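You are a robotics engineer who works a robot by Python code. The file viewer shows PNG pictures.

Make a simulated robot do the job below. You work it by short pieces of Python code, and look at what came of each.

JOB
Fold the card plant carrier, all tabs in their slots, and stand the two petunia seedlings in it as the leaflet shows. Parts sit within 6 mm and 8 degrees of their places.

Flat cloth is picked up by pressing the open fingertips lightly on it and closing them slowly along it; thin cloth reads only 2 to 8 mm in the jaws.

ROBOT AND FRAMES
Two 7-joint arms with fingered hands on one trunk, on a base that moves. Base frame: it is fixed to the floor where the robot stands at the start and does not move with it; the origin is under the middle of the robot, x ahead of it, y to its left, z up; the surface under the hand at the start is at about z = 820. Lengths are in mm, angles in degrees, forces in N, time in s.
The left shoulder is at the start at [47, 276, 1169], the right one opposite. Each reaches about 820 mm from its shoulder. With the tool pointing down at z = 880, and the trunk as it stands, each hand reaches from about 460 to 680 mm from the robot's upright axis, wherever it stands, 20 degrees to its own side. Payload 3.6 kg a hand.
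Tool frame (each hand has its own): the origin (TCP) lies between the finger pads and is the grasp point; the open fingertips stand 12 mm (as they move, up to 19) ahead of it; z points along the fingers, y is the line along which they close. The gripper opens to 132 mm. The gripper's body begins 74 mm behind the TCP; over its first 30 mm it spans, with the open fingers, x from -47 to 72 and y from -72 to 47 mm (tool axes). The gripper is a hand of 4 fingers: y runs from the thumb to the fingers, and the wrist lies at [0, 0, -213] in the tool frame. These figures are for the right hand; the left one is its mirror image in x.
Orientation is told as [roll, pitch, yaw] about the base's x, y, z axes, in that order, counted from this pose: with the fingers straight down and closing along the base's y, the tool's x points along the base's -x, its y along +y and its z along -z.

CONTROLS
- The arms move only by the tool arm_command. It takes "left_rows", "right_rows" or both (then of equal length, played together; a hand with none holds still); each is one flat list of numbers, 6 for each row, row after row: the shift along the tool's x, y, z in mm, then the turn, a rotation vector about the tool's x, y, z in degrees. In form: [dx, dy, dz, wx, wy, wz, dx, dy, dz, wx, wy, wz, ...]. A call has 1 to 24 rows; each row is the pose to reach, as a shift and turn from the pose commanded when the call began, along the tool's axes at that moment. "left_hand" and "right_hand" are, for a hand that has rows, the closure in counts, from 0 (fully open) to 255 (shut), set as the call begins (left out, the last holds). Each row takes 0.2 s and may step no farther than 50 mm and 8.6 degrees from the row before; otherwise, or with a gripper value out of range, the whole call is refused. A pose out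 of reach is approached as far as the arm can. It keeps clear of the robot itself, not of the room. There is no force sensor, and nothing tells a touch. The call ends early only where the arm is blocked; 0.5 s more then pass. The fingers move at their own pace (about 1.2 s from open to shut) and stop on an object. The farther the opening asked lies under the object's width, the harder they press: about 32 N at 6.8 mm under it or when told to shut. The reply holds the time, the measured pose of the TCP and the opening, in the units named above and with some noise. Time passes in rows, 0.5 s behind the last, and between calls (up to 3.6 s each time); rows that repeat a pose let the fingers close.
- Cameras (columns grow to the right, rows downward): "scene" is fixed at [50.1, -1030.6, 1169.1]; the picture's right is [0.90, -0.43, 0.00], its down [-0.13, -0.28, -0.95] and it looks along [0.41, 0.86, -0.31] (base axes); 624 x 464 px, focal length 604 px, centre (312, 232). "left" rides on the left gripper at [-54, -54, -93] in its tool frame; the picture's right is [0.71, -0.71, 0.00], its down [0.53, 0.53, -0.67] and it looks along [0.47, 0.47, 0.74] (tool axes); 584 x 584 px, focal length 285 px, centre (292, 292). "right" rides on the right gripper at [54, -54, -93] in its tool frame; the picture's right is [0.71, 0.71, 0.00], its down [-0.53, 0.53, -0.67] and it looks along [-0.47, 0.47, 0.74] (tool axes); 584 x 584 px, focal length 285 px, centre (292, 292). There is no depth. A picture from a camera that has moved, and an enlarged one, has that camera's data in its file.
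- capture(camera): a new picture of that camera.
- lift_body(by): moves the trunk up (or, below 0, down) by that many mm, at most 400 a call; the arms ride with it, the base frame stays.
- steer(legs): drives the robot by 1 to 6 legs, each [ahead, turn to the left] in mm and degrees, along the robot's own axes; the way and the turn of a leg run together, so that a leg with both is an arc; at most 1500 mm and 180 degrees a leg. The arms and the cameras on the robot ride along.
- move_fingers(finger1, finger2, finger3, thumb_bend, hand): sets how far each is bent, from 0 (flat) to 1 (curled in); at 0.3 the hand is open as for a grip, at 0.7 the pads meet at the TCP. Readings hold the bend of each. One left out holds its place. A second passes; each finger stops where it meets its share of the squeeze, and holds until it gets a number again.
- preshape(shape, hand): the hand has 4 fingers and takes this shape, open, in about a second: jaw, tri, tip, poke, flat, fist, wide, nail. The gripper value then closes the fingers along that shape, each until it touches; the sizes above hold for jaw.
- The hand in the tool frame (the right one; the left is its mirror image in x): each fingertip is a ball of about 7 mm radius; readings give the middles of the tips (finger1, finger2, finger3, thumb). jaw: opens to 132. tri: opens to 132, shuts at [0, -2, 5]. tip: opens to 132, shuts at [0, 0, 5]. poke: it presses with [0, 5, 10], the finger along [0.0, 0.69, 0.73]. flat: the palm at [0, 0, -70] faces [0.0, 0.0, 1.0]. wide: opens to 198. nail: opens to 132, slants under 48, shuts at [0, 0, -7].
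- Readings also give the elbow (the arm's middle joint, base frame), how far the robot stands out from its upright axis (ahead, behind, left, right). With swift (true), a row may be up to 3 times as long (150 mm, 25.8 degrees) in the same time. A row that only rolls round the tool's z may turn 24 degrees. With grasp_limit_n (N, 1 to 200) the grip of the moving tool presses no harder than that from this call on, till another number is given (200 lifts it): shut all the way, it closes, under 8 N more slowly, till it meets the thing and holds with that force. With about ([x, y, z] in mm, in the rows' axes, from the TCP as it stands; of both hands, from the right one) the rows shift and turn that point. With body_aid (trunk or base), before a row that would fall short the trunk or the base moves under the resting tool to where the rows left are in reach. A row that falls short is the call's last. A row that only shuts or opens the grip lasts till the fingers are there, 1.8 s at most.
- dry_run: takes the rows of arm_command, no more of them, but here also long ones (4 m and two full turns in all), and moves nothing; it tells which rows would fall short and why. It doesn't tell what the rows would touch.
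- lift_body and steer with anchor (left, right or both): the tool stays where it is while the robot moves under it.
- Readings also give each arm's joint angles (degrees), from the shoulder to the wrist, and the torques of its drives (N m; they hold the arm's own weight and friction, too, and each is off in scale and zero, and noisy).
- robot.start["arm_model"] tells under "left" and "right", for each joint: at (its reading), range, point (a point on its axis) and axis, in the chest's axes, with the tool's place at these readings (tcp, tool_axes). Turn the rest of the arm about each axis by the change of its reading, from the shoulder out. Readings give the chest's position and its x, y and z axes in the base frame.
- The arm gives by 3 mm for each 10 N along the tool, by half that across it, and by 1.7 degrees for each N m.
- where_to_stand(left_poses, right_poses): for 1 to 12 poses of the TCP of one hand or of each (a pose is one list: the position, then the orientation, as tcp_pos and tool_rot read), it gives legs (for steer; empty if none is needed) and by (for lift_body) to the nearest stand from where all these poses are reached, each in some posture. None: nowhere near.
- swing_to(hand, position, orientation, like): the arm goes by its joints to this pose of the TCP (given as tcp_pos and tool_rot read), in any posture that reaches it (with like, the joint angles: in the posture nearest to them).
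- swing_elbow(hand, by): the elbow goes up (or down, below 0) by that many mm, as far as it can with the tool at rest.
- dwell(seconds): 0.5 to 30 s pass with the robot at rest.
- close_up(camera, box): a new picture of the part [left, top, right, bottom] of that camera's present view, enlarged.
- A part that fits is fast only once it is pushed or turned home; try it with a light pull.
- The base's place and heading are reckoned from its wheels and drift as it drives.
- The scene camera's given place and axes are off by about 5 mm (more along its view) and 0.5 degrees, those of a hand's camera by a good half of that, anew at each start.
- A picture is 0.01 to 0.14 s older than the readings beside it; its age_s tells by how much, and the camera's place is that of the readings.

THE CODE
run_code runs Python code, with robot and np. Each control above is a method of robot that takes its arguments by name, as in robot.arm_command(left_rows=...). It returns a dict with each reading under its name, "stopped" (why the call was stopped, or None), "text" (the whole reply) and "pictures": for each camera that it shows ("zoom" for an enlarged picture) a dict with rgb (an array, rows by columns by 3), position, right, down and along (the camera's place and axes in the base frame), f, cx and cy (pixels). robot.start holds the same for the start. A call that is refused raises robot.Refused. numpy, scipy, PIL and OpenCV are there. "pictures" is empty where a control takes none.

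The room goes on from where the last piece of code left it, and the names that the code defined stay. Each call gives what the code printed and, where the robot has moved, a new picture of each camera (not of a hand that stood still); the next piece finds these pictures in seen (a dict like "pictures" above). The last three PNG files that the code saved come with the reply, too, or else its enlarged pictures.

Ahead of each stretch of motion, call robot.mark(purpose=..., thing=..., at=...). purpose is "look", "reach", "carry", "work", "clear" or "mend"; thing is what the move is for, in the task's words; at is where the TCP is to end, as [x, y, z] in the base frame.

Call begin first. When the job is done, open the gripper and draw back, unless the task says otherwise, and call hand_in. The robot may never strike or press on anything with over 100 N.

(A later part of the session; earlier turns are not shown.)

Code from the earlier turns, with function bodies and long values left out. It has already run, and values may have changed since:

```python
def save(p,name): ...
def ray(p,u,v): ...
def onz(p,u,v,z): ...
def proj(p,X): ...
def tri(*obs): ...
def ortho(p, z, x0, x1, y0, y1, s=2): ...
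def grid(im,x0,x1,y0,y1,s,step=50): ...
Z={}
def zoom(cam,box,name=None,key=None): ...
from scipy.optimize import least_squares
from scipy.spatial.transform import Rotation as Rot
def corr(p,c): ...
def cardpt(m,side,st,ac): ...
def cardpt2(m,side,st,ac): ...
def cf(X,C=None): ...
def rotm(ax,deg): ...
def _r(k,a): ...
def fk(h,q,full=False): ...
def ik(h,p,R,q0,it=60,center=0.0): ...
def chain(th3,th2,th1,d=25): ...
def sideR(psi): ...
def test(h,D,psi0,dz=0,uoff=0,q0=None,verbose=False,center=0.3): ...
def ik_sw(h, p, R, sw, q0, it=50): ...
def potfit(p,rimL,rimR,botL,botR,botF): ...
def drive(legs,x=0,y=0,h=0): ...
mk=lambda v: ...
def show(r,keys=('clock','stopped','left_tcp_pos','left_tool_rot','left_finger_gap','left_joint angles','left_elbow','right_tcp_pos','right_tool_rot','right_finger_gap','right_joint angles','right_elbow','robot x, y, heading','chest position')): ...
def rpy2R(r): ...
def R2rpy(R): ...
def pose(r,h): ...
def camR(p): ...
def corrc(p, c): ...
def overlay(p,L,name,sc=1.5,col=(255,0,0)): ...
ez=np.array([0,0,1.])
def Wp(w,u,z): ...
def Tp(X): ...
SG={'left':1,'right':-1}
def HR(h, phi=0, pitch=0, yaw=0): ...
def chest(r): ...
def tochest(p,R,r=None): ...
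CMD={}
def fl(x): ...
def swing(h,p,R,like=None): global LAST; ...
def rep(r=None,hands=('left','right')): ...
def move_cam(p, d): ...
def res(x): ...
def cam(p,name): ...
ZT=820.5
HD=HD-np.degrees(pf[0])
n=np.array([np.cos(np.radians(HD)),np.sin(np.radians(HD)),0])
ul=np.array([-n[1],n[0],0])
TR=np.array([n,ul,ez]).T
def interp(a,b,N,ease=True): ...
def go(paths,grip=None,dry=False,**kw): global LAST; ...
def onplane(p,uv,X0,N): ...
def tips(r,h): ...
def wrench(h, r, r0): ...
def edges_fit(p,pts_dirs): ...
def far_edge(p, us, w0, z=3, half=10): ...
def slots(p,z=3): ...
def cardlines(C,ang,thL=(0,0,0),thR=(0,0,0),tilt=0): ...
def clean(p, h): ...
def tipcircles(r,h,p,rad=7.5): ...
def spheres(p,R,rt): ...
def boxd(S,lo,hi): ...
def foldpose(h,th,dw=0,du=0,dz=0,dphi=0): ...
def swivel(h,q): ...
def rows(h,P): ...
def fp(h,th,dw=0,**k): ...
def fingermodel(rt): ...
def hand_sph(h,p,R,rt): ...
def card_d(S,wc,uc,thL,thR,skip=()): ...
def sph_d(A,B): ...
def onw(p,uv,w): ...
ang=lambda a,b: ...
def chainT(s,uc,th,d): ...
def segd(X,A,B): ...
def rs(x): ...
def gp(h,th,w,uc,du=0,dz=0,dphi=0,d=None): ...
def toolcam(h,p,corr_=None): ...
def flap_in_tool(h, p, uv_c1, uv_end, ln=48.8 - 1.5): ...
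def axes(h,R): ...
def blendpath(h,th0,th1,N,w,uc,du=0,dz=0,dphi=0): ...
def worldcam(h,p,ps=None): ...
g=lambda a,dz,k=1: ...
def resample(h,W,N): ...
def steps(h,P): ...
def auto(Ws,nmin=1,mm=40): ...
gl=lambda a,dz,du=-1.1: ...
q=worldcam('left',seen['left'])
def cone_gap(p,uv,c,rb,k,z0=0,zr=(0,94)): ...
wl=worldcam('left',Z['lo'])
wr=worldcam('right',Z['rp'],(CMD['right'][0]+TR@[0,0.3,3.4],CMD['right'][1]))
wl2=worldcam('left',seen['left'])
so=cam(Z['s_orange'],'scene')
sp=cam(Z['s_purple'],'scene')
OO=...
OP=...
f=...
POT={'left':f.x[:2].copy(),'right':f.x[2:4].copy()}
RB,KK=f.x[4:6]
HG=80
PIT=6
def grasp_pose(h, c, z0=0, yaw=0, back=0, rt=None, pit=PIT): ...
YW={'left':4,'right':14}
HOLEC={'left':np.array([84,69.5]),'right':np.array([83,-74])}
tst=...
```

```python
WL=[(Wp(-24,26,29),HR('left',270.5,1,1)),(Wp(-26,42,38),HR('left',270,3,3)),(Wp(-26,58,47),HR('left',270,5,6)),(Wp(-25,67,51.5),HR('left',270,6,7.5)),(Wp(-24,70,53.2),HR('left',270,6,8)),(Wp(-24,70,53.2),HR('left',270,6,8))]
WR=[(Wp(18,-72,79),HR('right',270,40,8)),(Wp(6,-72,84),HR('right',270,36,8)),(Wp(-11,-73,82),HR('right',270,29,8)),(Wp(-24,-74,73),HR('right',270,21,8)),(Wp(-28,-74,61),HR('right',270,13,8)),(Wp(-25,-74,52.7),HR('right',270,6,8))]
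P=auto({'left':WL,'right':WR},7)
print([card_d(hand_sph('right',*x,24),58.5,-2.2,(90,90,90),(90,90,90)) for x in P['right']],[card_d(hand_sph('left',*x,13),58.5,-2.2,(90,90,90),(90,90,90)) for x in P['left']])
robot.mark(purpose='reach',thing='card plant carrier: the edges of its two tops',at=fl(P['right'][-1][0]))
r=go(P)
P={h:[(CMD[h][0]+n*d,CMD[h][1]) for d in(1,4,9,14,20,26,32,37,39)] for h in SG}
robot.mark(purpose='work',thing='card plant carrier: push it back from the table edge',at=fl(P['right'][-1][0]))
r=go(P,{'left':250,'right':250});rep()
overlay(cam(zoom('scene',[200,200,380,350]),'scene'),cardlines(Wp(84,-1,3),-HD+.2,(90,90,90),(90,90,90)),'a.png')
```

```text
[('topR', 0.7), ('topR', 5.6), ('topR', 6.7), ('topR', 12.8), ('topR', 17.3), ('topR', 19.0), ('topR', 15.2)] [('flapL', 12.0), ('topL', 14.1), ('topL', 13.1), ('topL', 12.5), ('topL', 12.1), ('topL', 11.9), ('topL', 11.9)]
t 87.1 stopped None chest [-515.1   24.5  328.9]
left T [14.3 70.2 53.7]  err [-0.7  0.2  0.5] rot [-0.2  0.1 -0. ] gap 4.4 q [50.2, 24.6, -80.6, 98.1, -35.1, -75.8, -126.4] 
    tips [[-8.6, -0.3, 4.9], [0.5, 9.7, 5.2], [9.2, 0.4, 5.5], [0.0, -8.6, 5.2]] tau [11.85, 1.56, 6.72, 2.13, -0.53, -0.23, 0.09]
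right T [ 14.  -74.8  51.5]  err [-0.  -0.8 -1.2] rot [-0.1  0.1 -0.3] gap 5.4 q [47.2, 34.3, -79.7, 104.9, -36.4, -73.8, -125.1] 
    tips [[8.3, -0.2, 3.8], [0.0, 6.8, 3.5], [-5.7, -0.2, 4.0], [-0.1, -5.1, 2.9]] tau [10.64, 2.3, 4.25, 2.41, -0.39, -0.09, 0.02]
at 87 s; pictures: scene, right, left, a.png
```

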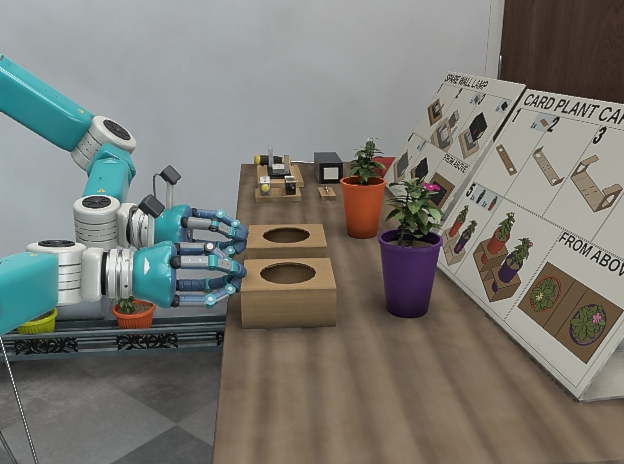

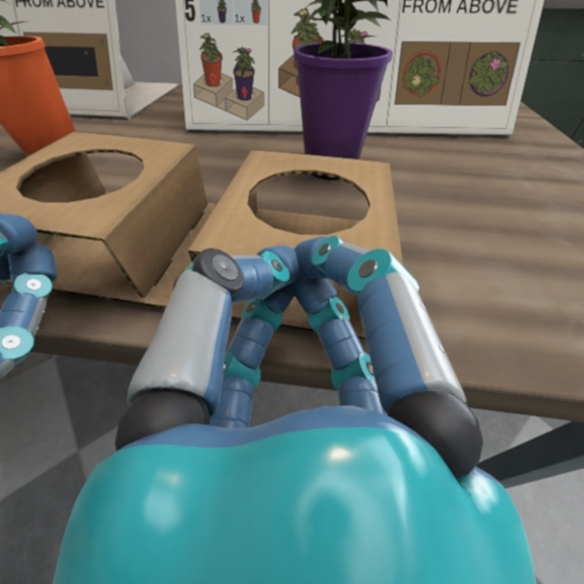

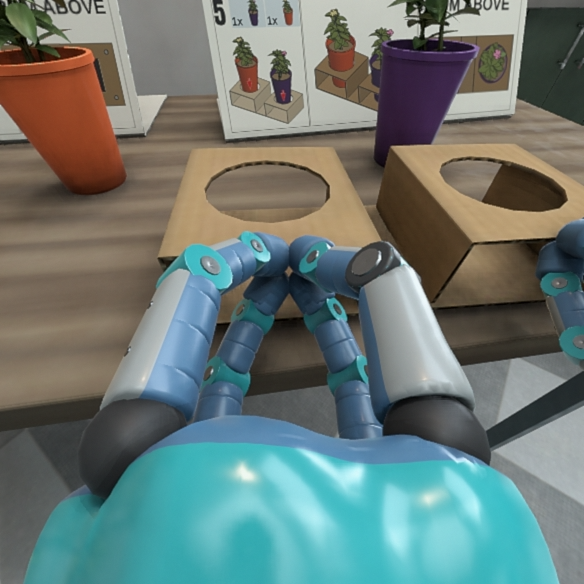

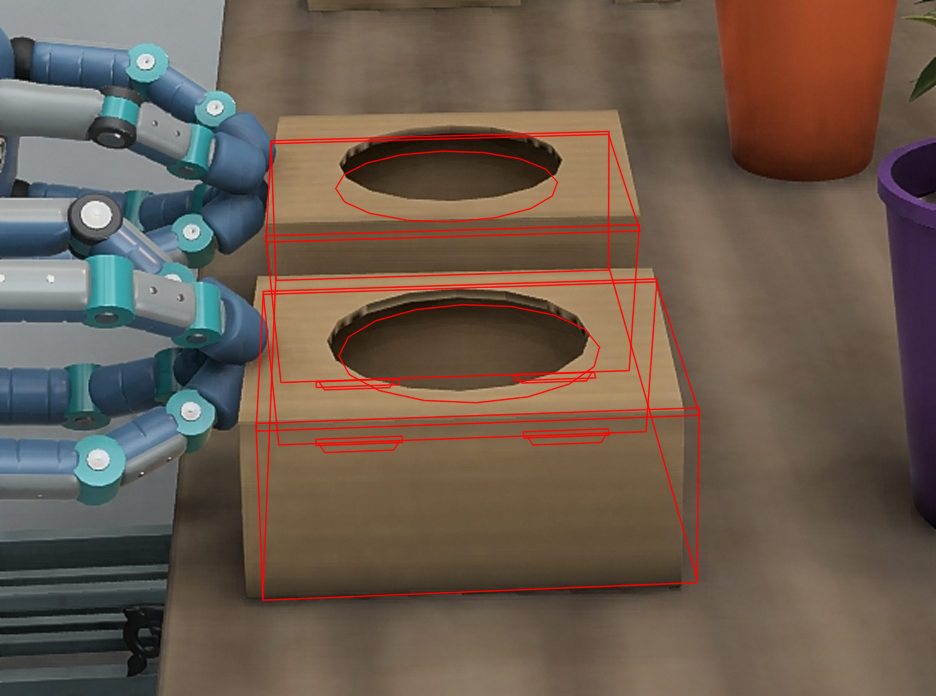

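```python
W={}
for h in SG:
    w,u,z=Tp(CMD[h][0]);R=CMD[h][1];pre=grasp_pose(h,POT[h],8,YW[h],55);a=Tp(pre[0]);Rm=HR(h,270,6,(8+YW[h])/2)
    W[h]=[(Wp(w-3,u,z),R),(Wp(w-12,u,z+5),R),(Wp(w-19,u+(a[1]-u)*.05,z+28),R),(Wp(w-19,u+(a[1]-u)*.15,z+58),R),(Wp(w-9,u+(a[1]-u)*.3,z+80),R),(Wp(32,u+(a[1]-u)*.5,140),Rm),(Wp(70,u+(a[1]-u)*.7,140),Rm),(Wp(110,u+(a[1]-u)*.87,138),pre[1]),(Wp(148,u+(a[1]-u)*.97,135),pre[1]),pre]
P=auto(W,12,42)
rts=[min(73,8+55*0.2*(i+2)) for i in range(len(P['left']))]
for h in SG: print([card_d(hand_sph(h,*x,rt),82,-1,(90,90,90),(90,90,90)) for x,rt in zip(P[h],rts)])
robot.mark(purpose='reach',thing='the two petunia seedlings',at=fl(P['right'][-1][0]))
r=go(P,{'left':0,'right':0});rep()
def potlines(c,z0=0,tilt=None):
    L=[[Wp(c[0]+r_*np.cos(x),c[1]+r_*np.sin(x),z0+z) for x in np.linspace(0,2*np.pi,37)] for r_,z in((RB,0),(41,100))]
    return L
for h,nm in(('left','a.png'),('right','b.png')): overlay(worldcam(h,zoom(h,[92,40,492,440])),potlines(POT[h]),nm,1.3)
zoom('scene',[215,215,355,340],'c.png','sc')
```

```text
[('topL', 12.4), ('table', 14.9), ('wallL', 13.3), ('wallL', 14.6), ('wallL', 22.9), ('topL', 30.2), ('topL', 28.3), ('topL', 26.9), ('topL', 29.3), ('wallL', 41.8), ('wallL', 53.0), ('wallL', 61.7), ('wallL', 67.6)]
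[('topR', 12.2), ('table', 14.5), ('wallR', 14.0), ('wallR', 15.4), ('wallR', 15.6), ('topR', 20.9), ('topR', 25.9), ('topR', 26.9), ('topR', 26.9), ('topR', 25.7), ('topR', 23.7), ('topR', 21.4), ('topR', 24.6)]
t 90.2 stopped None chest [-514.9   24.4  328.9]
left T [176.1 235.3 129.4]  err [-0.2 -2.5 -2.1] rot [-0.   0.3 -0.3] gap 130.6 q [58.8, 43.0, -69.7, 84.4, -22.0, -47.4, -123.8] 
    tips [[-73.5, 0.4, 4.8], [-0.6, 73.3, 4.9], [72.8, -0.3, 4.4], [-0.4, -72.9, 4.3]] tau [14.22, 5.1, 7.37, 1.0, -0.36, -0.33, 0.03]
right T [185.2 -98.9 131.5]  err [ 1.8 -0.2  0. ] rot [-0.   0.   0.1] gap 131.6 q [62.2, 35.8, -71.1, 78.5, -23.6, -40.5, -123.8] 
    tips [[72.9, 0.4, 6.2], [0.2, 72.8, 4.8], [-71.6, -0.1, 6.0], [0.1, -72.7, 4.4]] tau [14.71, 4.48, 5.46, 1.29, -0.4, -0.25, -0.12]
at 90 s; pictures: scene, right, left, a.png, b.png, c.png
```

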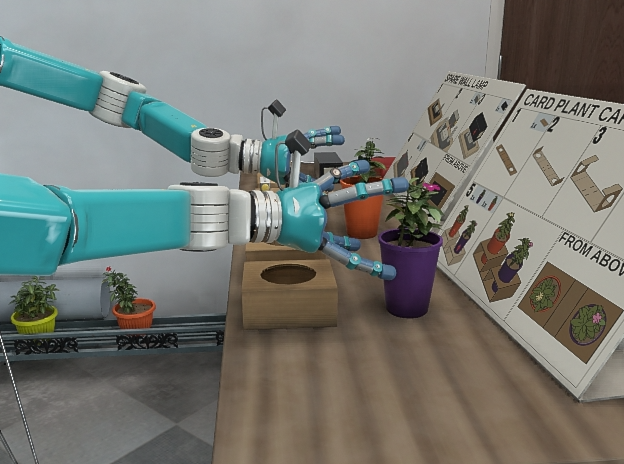

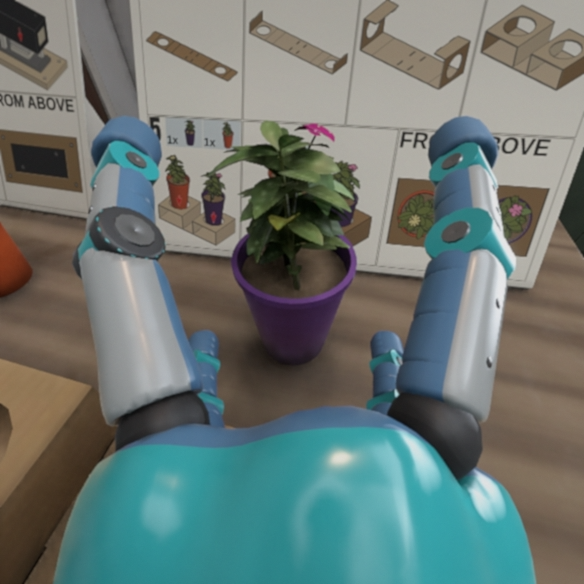

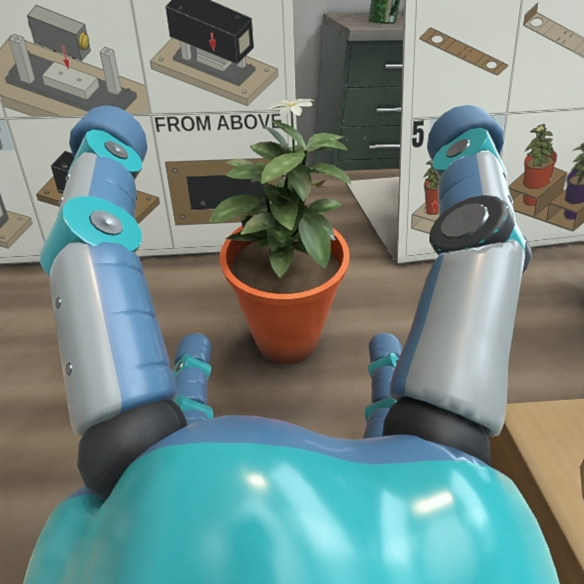

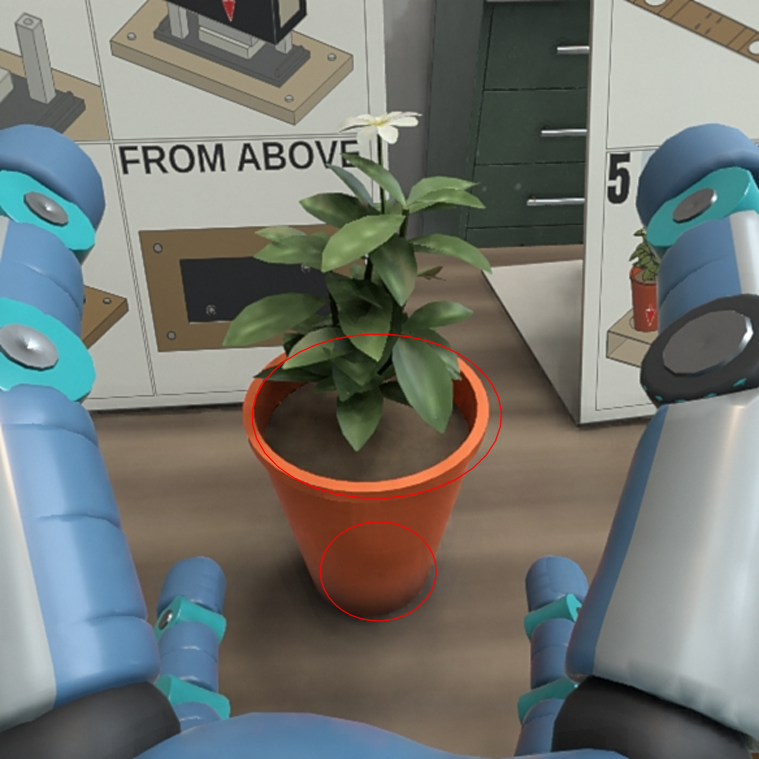

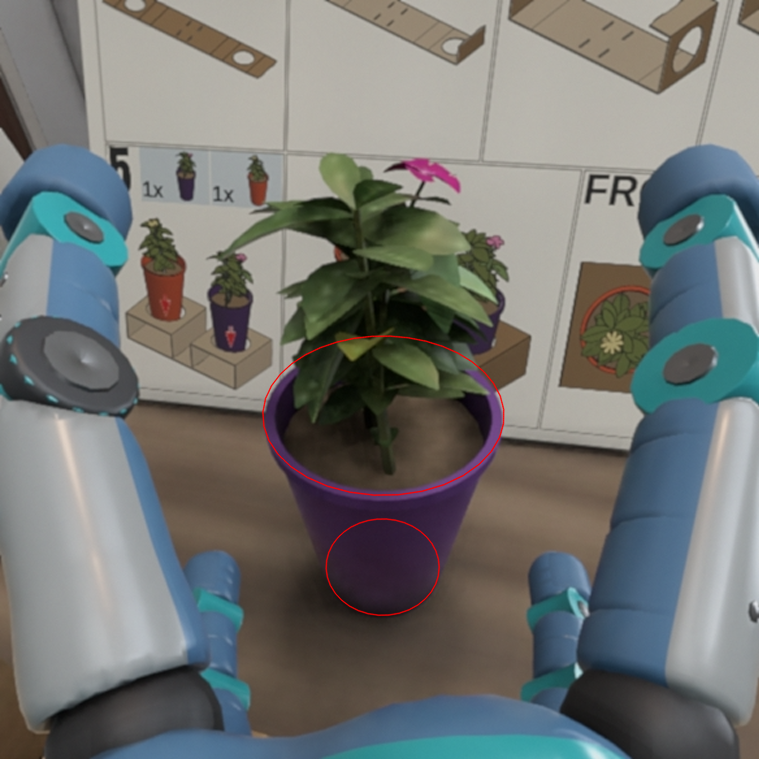

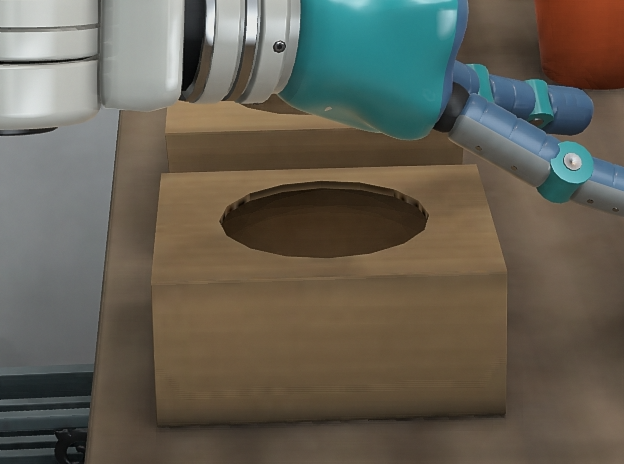

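```python
POT['left']=POT['left']+[0.5,2.2]
GP={h:grasp_pose(h,POT[h],0,YW[h]) for h in SG}
P={h:interp(CMD[h],GP[h],6) for h in SG}
r=go(P,grasp_limit_n=18);rep();R_FREE=r
for h in SG: print(tips(r,h))
for h,nm in(('left','a.png'),('right','b.png')): overlay(worldcam(h,zoom(h,[92,40,492,440])),potlines(POT[h]),nm,1.3)
zoom('scene',[320,130,480,325],'c.png','sc')
```

```text
t 91.9 stopped None chest [-514.7   24.5  328.9]
left T [231.7 234.5 123.8]  err [ 0.1 -1.6  0.3] rot [-0.   0.3 -0.3] gap 130.6 q [62.7, 35.1, -69.3, 65.2, -24.6, -37.0, -120.3] 
    tips [[-73.5, 0.4, 4.8], [-0.6, 73.3, 4.9], [72.8, -0.3, 4.4], [-0.4, -72.9, 4.3]] tau [15.53, 5.1, 6.96, 1.12, -0.25, -0.31, 0.05]
right T [237.8 -85.8 123.7]  err [ 1.1 -0.4  0.2] rot [-0.1 -0.   0.1] gap 131.6 q [65.6, 26.1, -69.7, 57.1, -28.9, -29.7, -118.5] 
    tips [[72.9, 0.4, 6.2], [0.2, 72.8, 4.8], [-71.6, -0.1, 6.0], [0.1, -72.7, 4.4]] tau [15.93, 3.56, 4.75, 1.05, -0.35, -0.25, -0.08]
[[246.  285.9 174.6]
 [234.9 286.6  72.1]
 [226.6 183.   72.4]
 [237.8 182.7 174.9]]
[[ 261.6 -133.1  174.1]
 [ 249.8 -136.1   72.2]
 [ 226.2  -36.5   72.7]
 [ 234.8  -33.5  174.3]]
at 92 s; pictures: scene, right, left, a.png, b.png, c.png
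```

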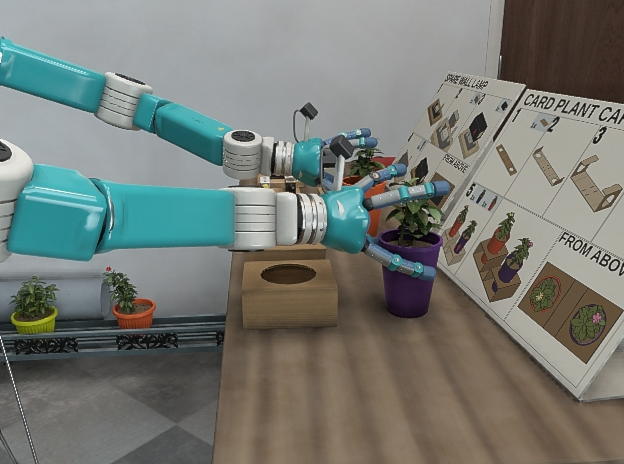

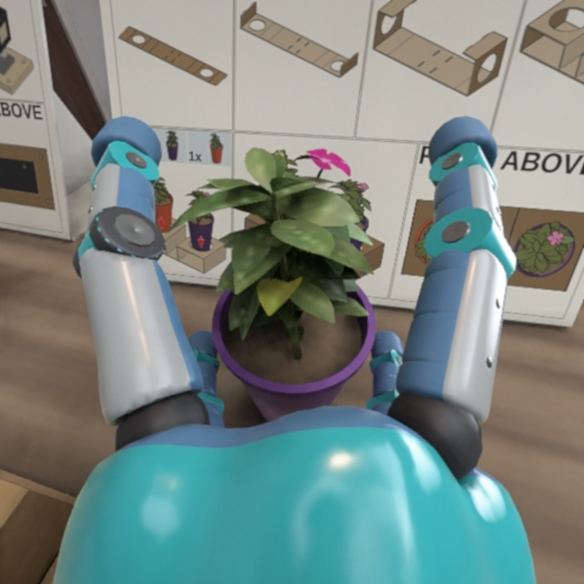

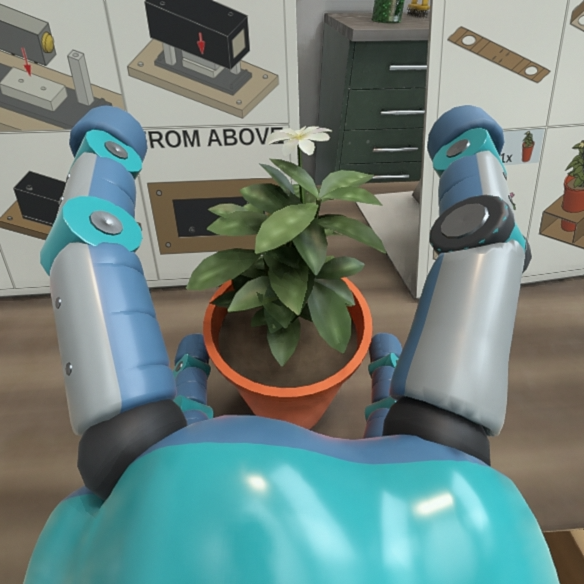

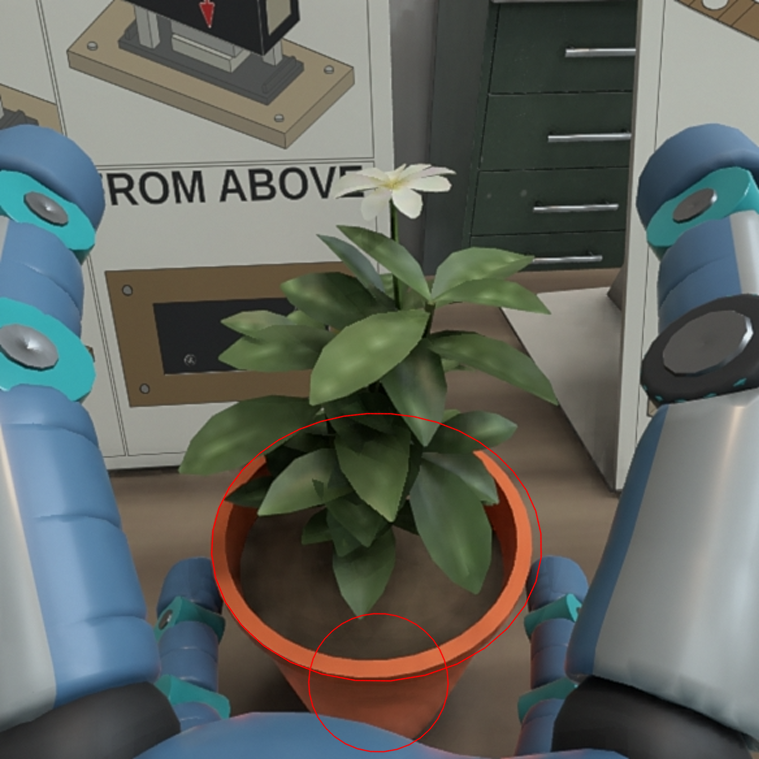

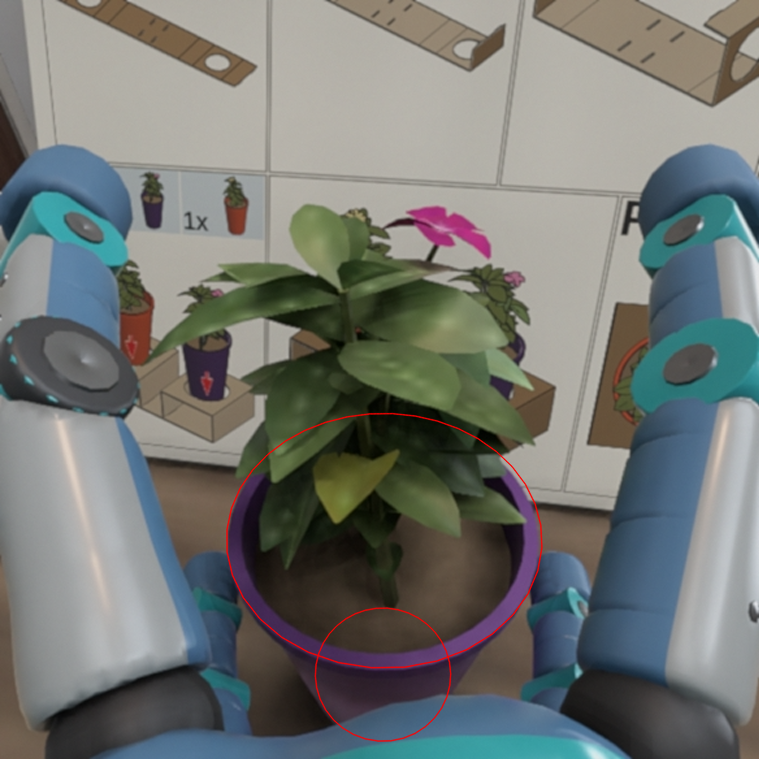

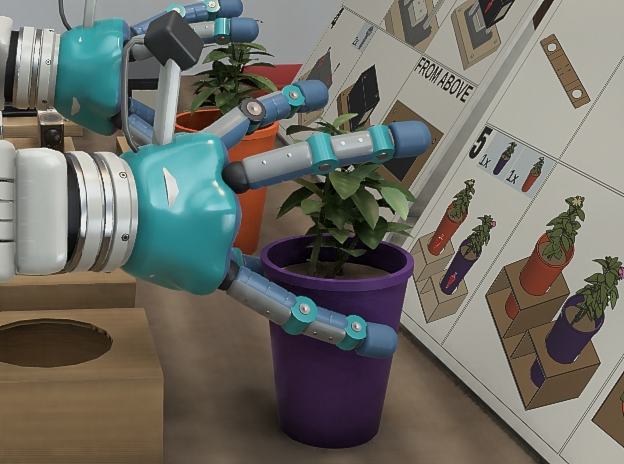

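```python
for h in('right','left'):
    r=robot.move_fingers(hand=h,finger2=0.47,finger3=0.47);LAST=r;print(r['stopped'],r[h+'_bend'])
rep()
for h in SG: print(tips(r,h),wrench(h,r,R_FREE))
for h,nm in(('left','a.png'),('right','b.png')): overlay(worldcam(h,zoom(h,[142,190,442,440])),potlines(POT[h]),nm,1.2)
zoom('scene',[320,130,480,325],'c.png','sc')
```

```text
None [0.3, 0.4, 0.37, 0.31]
None [0.3, 0.39, 0.38, 0.31]
t 95.8 stopped None chest [-516.2   24.7  326.9]
left T [233.3 234.7 124.5]  err [ 1.6 -1.4  1. ] rot [-0.   0.3 -0.3] gap 87.7 q [62.8, 35.2, -69.3, 65.3, -24.4, -37.0, -120.4] 
    tips [[-73.5, 0.4, 4.8], [-0.5, 56.9, 7.2], [58.6, -0.4, 7.0], [-0.1, -71.9, 5.3]] tau [17.59, 4.51, 7.93, 0.76, -0.67, -0.34, 0.1]
right T [238.9 -86.5 123.3]  err [ 2.3 -1.1 -0.2] rot [-0.1  0.1 -0. ] gap 87.9 q [65.6, 26.3, -69.8, 57.7, -28.5, -30.0, -118.8] 
    tips [[72.9, 0.4, 6.2], [0.6, 55.0, 6.8], [-60.9, 0.6, 7.0], [0.1, -72.7, 4.4]] tau [18.45, 4.07, 5.71, 1.42, -0.64, -0.4, -0.07]
[[247.6 286.  175.3]
 [239.1 274.9  84. ]
 [232.6 192.8  82.9]
 [240.2 183.3 174.6]] ([5.8, -1.5, 1.1], [-0.0, -0.2, 0.09])
[[ 262.7 -133.9  173.7]
 [ 251.1 -124.1   84.4]
 [ 230.9  -44.7   79.2]
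 [ 236.   -34.2  173.9]] ([0.4, 0.1, 3.2], [0.01, 0.04, 0.03])
at 96 s; pictures: scene, right, left, a.png, b.png, c.png
```

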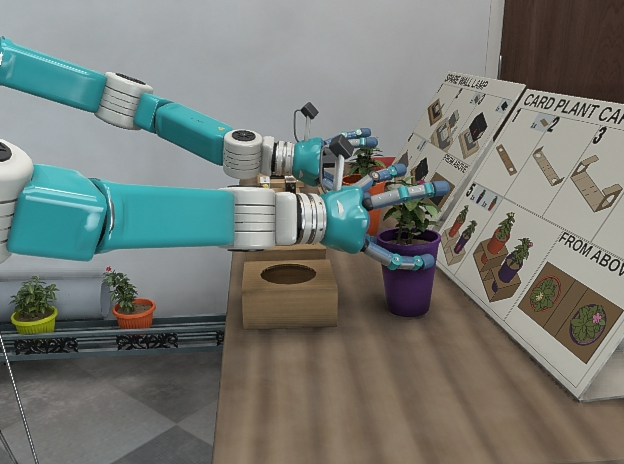

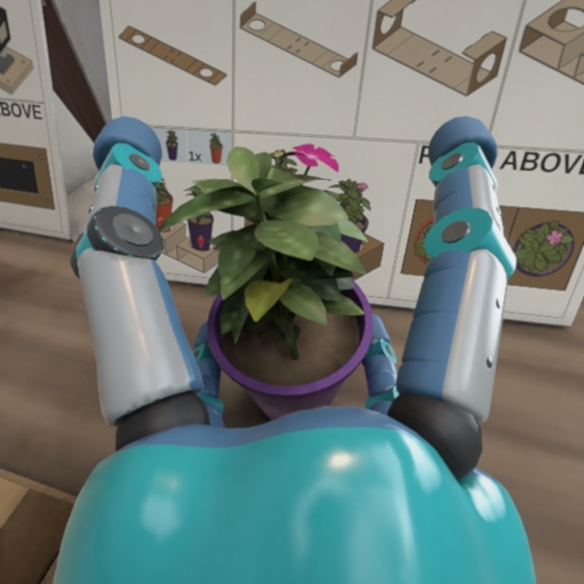

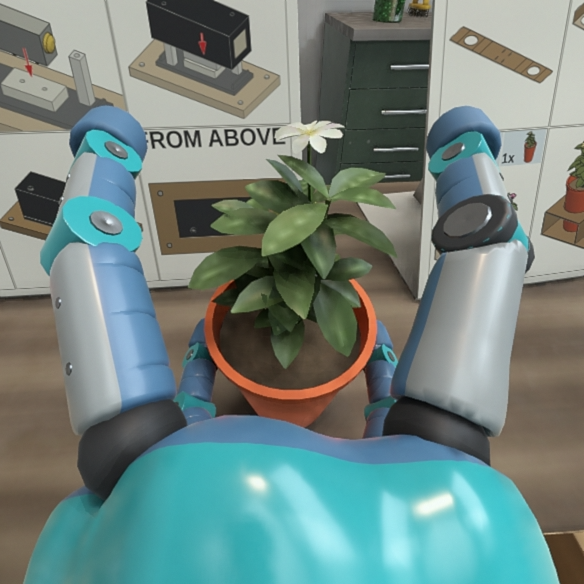

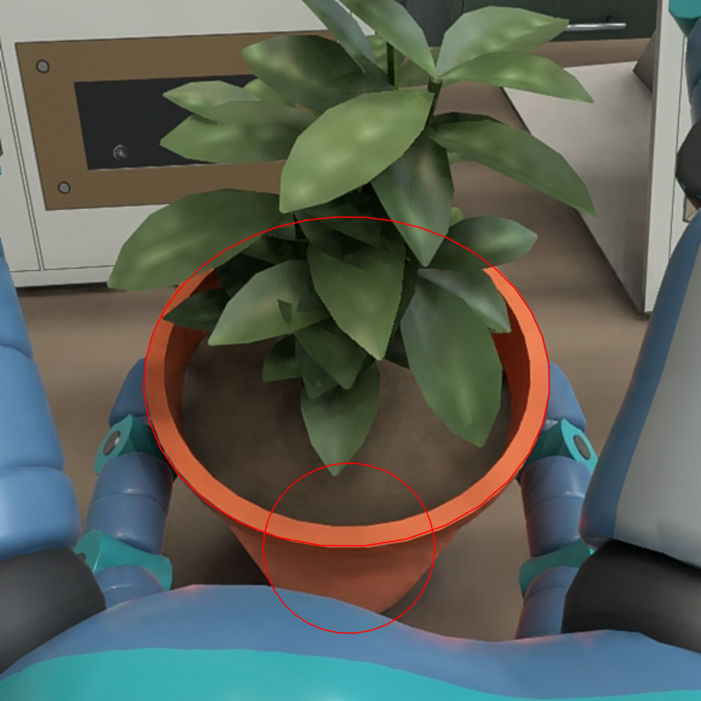

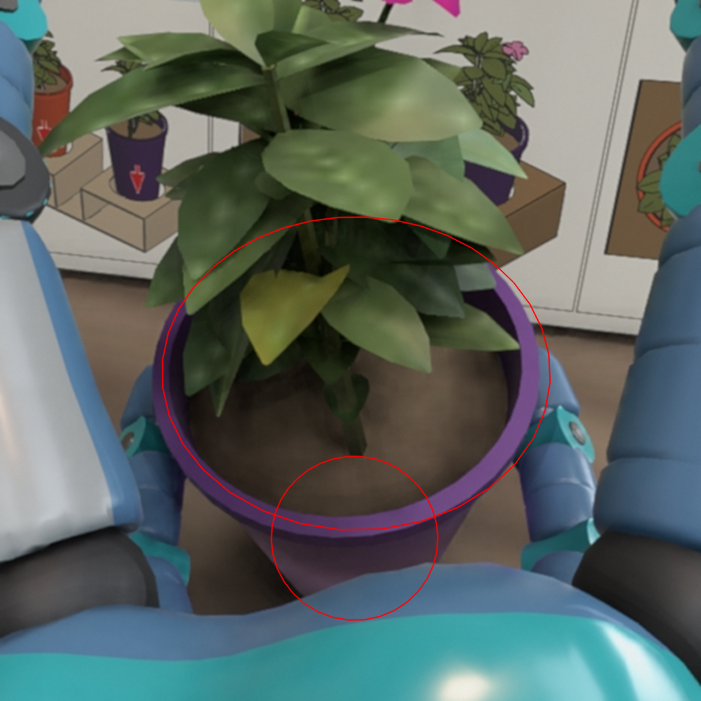

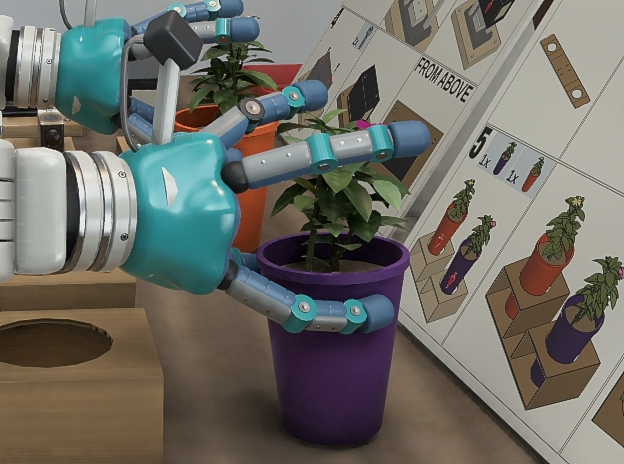

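```python
P={h:[(CMD[h][0]+ez*d,CMD[h][1]) for d in(2,7,14,20)] for h in SG}
robot.mark(purpose='carry',thing='the two petunia seedlings',at=fl(grasp_pose('right',HOLEC['right'],3,14)[0]))
r=go(P);rep();print(r['left_bend'],r['right_bend'])
for h in SG: print(wrench(h,r,R_FREE))
zoom('left',[172,240,412,440],'a.png','lg');zoom('right',[172,240,412,440],'b.png','rg')
zoom('scene',[320,130,480,325],'c.png','sc')
```

```text
t 97.2 stopped None chest [-516.1   24.8  326.9]
left T [232.  234.9 143.8]  err [ 0.4 -1.3  0.3] rot [ 0.1  0.3 -0.4] gap 87.7 q [64.5, 37.0, -69.7, 68.1, -20.4, -38.2, -123.0] 
    tips [[-73.5, 0.4, 4.8], [-0.5, 56.9, 7.2], [58.6, -0.4, 7.0], [-0.1, -71.9, 5.3]] tau [16.96, 5.36, 8.17, 1.13, -0.64, -0.42, 0.05]
right T [238.  -85.3 143.3]  err [ 1.3  0.1 -0.2] rot [-0.1  0.1  0.1] gap 87.9 q [67.7, 28.2, -70.8, 60.6, -23.5, -31.3, -121.7] 
    tips [[72.9, 0.4, 6.2], [0.6, 55.0, 6.8], [-60.9, 0.6, 7.0], [0.1, -72.7, 4.4]] tau [18.67, 3.76, 6.07, 0.93, -0.72, -0.33, -0.06]
[0.3, 0.39, 0.38, 0.31] [0.3, 0.4, 0.37, 0.31]
([1.0, -0.1, 2.2], [0.01, -0.08, -0.01])
([4.6, 1.5, 2.6], [0.01, -0.03, 0.01])
at 97 s; pictures: scene, right, left, a.png, b.png, c.png
```

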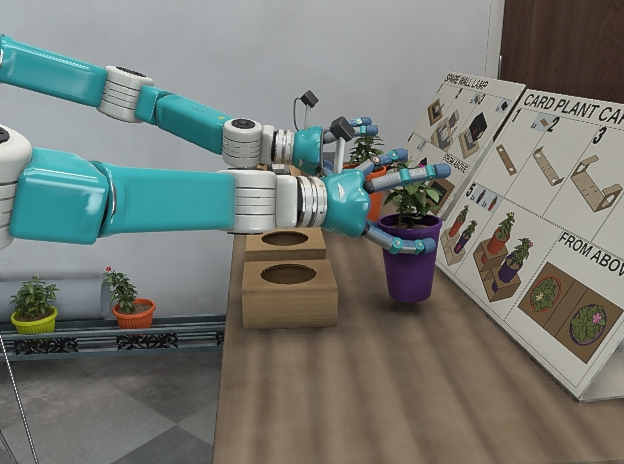

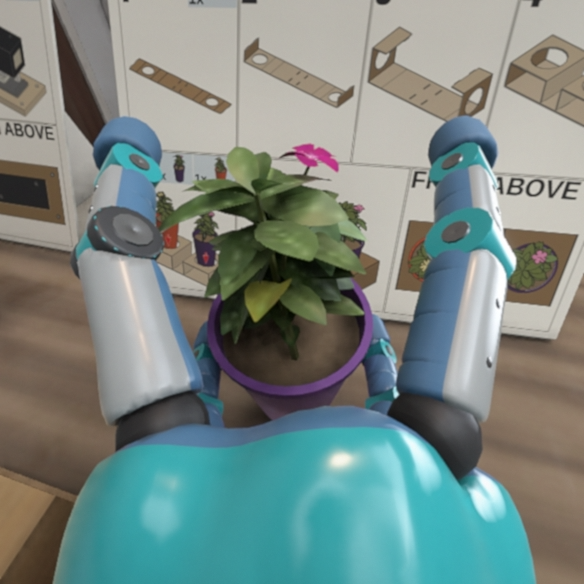

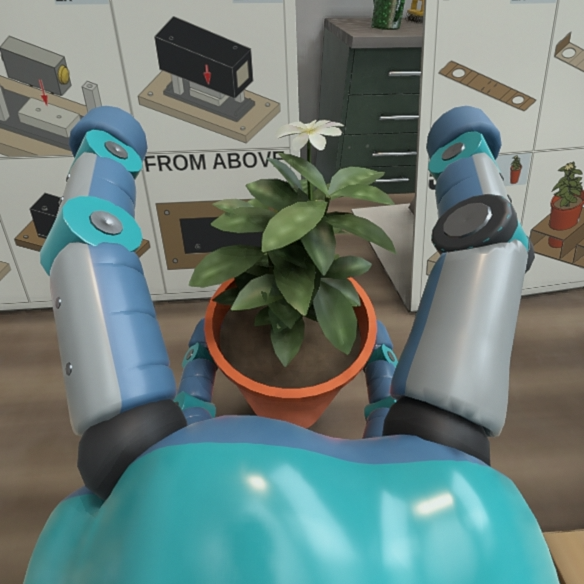

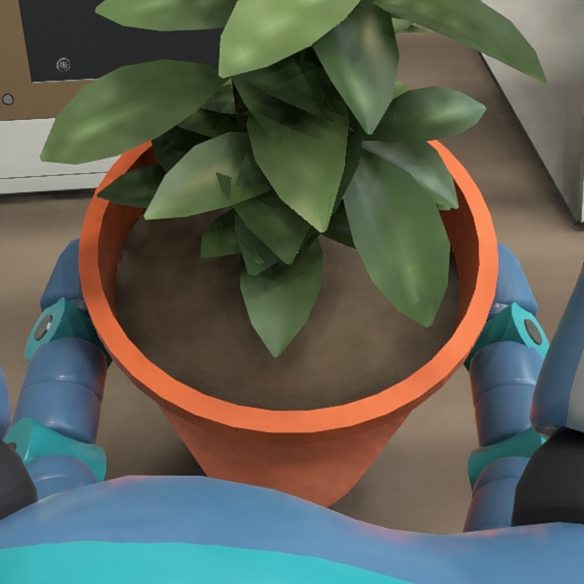

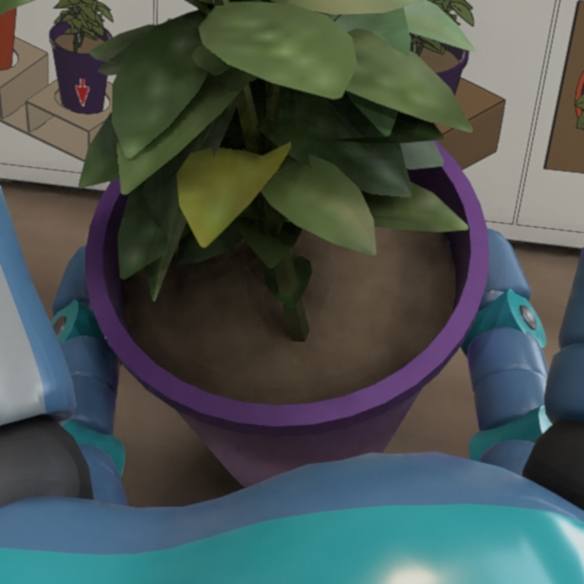

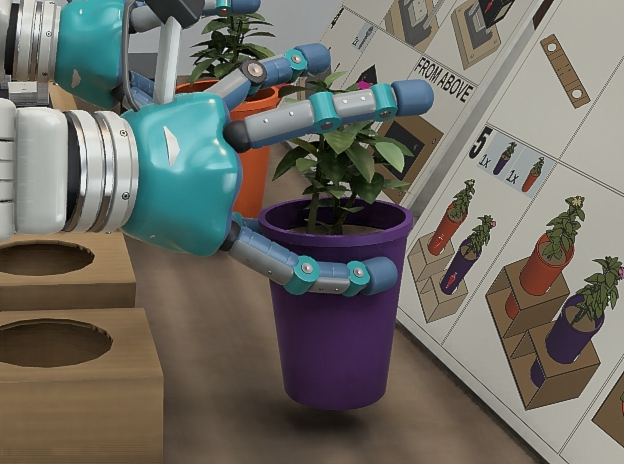

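```python
def potframe(x):
    a=np.array([np.tan(np.radians(x[3])),np.tan(np.radians(x[4])),1]);a/=np.linalg.norm(a);e1=np.cross([0,1,0],a);e1/=np.linalg.norm(e1)
    return np.array(x[:3]),np.array([e1,np.cross(a,e1),a]).T     # rim centre, axes (table frame)
def lray(p,uv,x):
    c,A=potframe(x);o,d=ray(p,*uv);return A.T@(Tp(o)-c),A.T@(d@TR)
def circ_res(p,uv,x,rad,z=0):
    o,d=lray(p,uv,x);X=o+d*(z-o[2])/d[2];return np.hypot(*X[:2])-rad
def sil_res(p,uv,x,z0=-100,z1=-6,r0=None,k=None):
    o,d=lray(p,uv,x);t0=-(o[:2]@d[:2])/(d[:2]@d[:2]);t=t0+np.linspace(-120,120,961);X=o+t[:,None]*d
    g=np.hypot(X[:,0],X[:,1])-((RB if r0 is None else r0)+(KK if k is None else k)*(X[:,2]+100));m=(X[:,2]>z0-15)&(X[:,2]<z1+15);return g[m].min() if m.any() else 0
HOFF={'left':TR@[0.3,-1.2,0.3],'right':TR@[1.3,-0.3,0]}
wc={h:worldcam(h,Z[k],(CMD[h][0]+HOFF[h],CMD[h][1])) for h,k in(('left','lg'),('right','rg'))};sc=cam(Z['sc'],'scene')
RR=40.7
def rl(x): return [circ_res(wc['left'],uv,x,RR) for uv in((79,255),(497,262),(290,432),(150,141),(430,141),(108,350),(470,352))]+[sil_res(wc['left'],uv,x) for uv in((163,408),(207,476),(410,412),(362,478))]+[(x[2]-122.5)/2,(x[4]+2.6)/1.5,x[3]/3]
def rr(x): return [circ_res(wc['right'],uv,x,RR) for uv in((85,260),(488,245),(300,427),(118,182),(440,143),(110,350),(450,358))]+[sil_res(wc['right'],uv,x) for uv in((181,415),(244,487),(416,395),(385,452))]+[sil_res(sc,uv,x) for uv in((274,305),(283,385),(403,250),(388,380))]+[circ_res(sc,(335,410),x,RB,-100)/3,(x[2]-122.5)/2,(x[4]-3)/1.5]
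PF={}
for h,fn in(('left',rl),('right',rr)):
    f=least_squares(fn,[*POT[h],122,0.1,0.1],diff_step=1e-3,x_scale=1);PF[h]=f.x;print(h,f.x,f.fun,np.sqrt(np.diag(np.linalg.inv(f.jac.T@f.jac)))*0.5)
zoom('scene',[225,215,350,335],'a.png','sc2')
```

```text
left [231.2 234.5 119.3  -0.5  -1.3] [ 0.4 -0.2 -0.4 -1.1 -0.3  0.4  0.1 -0.4 -0.3 -0.4 -0.1 -1.6  0.9 -0.2] [0.3 0.3 0.4 0.4 0.3]
right [233.6 -84.1 122.6  -2.4   2. ] [-0.8 -0.8 -0.5 -2.3 -0.4 -0.3 -0.1 -0.5 -0.2 -0.9 -0.3 -0.8  0.4 -1.9 -0.2 -1.9  0.  -0.6] [0.3 0.3 0.4 0.3 0.3]
at 97 s; pictures: a.png
```

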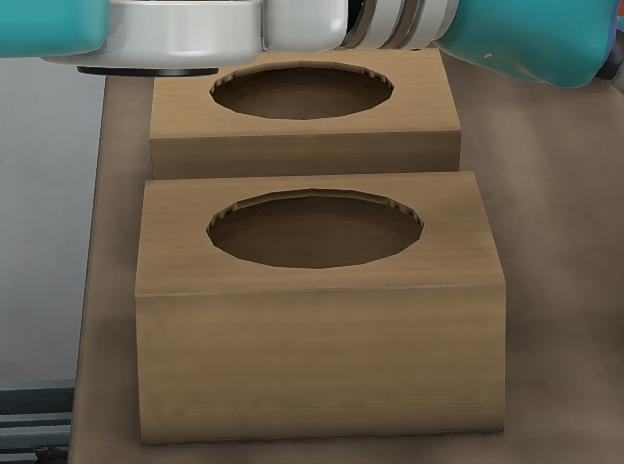

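```python
s_=cam(Z['sc2'],'scene');g=lambda uv:Tp(onz(s_,*uv,ZT+53.7))[:2]
cr=np.array([g(uv) for uv in((145,181),(474,171),(135,295),(506,284))]);hr=np.array([g(uv) for uv in((206,231),(424,228),(315,189),(315,268))]);hl=np.array([g(uv) for uv in((209,91),(394,88),(302,61),(302,119))])
print(cr,cr.mean(0),[g(uv) for uv in((149,138),(461,130))]);HR_=np.array([hr[:2,0].mean(),hr[2:,1].mean()]);HL_=np.array([hl[:2,0].mean(),hl[2:,1].mean()]);print(HR_,HL_,np.linalg.norm(HL_-HR_))
mid=(HR_+HL_)/2;dv=(HL_-HR_)/np.linalg.norm(HL_-HR_);print(mid,np.degrees(np.arctan2(dv[0],dv[1])))
```

```text
[[  24.2  -24.9]
 [ 139.8  -25.6]
 [  22.9 -124.4]
 [ 138.  -126.5]] [ 81.2 -75.4] [array([24.9, 19.8]), array([140. ,  17.9])]
[ 81.1 -73.2] [83.3 71.3] 144.5434012242198
[82.2 -0.9] 0.8984016117872661
at 97 s; pictures: none, as the robot has not moved
```

```python
HOLEC={'left':np.array([83.2,69.6]),'right':np.array([81.1,-74.7])}
HOLD={}
for h in SG:
    c,A=potframe(PF[h]);p0,R0=CMD[h];HOLD[h]=(R0.T@(Wp(*(c-100*A[:,2]))-p0),R0.T@TR@A[:,2],R0.copy())
def place(h,c,zb,dyaw=0):
    b,a,R0=HOLD[h];aw=R0@a;v=np.cross(aw,ez);R=Rot.from_rotvec(v/np.linalg.norm(v)*np.arcsin(np.linalg.norm(v))).as_matrix()@R0
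    R=Rot.from_rotvec(ez*np.radians(dyaw)).as_matrix()@R
    return Wp(c[0],c[1],zb)-R@b,R
DY={'left':-10,'right':0}
W={}
for h in SG:
    b0=Tp(CMD[h][0]+CMD[h][1]@HOLD[h][0]);c1=HOLEC[h]
    W[h]=[place(h,b0[:2]+(c1-b0[:2])*t,z,DY[h]*t) for t,z in((0.01,29),(0.04,44),(0.10,59),(0.2,70),(0.34,75),(0.5,76),(0.66,76),(0.8,75),(0.91,72),(0.975,68.5),(1,66))]
    W[h][0]=(CMD[h][0]+8*ez,interp(CMD[h],W[h][2],3,False)[0][1])
P=auto(W,14);print(go(P,dry=True)['text'][:60],sph_d(hand_sph('left',*P['left'][-1],73),hand_sph('right',*P['right'][-1],73)))
r=go(P);rep()
L=cardlines(Wp(82.15,-2.5,3),-HD+.85,(90,90,90),(90,90,90))
for h,nm in(('left','a.png'),('right','b.png')): overlay(worldcam(h,zoom(h,[142,200,442,440],key=h[0]+'h'),(CMD[h][0]+HOFF[h]*0.5,CMD[h][1])),L+potlines(HOLEC[h],66),nm,1.3)
overlay(cam(zoom('scene',[200,130,380,340],key='sh'),'scene'),potlines(HOLEC['left'],66)+potlines(HOLEC['right'],66),'c.png',1.4)
```

```text
every row is in reach
left fingertips at the last pose, as n 30.6
t 101.2 stopped None chest [-516.5   24.6  326.9]
left T [ 83.3  72.3 190.2]  err [-0.9  0.7  0.1] rot [ 0.  -0.1 -0. ] gap 87.8 q [67.3, 34.3, -73.7, 103.0, -13.1, -66.2, -132.3] 
    tips [[-73.5, 0.4, 4.8], [-0.5, 56.9, 7.2], [58.6, -0.4, 7.0], [-0.1, -71.9, 5.3]] tau [14.96, 2.91, 9.06, 1.29, -1.13, -0.07, 0.07]
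right T [ 84.  -76.8 187.7]  err [-1.1 -0.   1. ] rot [-0.2  0.1  0.1] gap 87.9 q [65.7, 45.1, -74.3, 109.4, -11.6, -62.6, -128.9] 
    tips [[72.9, 0.4, 6.2], [0.6, 55.0, 6.8], [-60.9, 0.6, 7.0], [0.1, -72.7, 4.4]] tau [14.81, 3.65, 7.27, 1.29, -1.21, -0.12, -0.05]
at 101 s; pictures: scene, right, left, a.png, b.png, c.png
```

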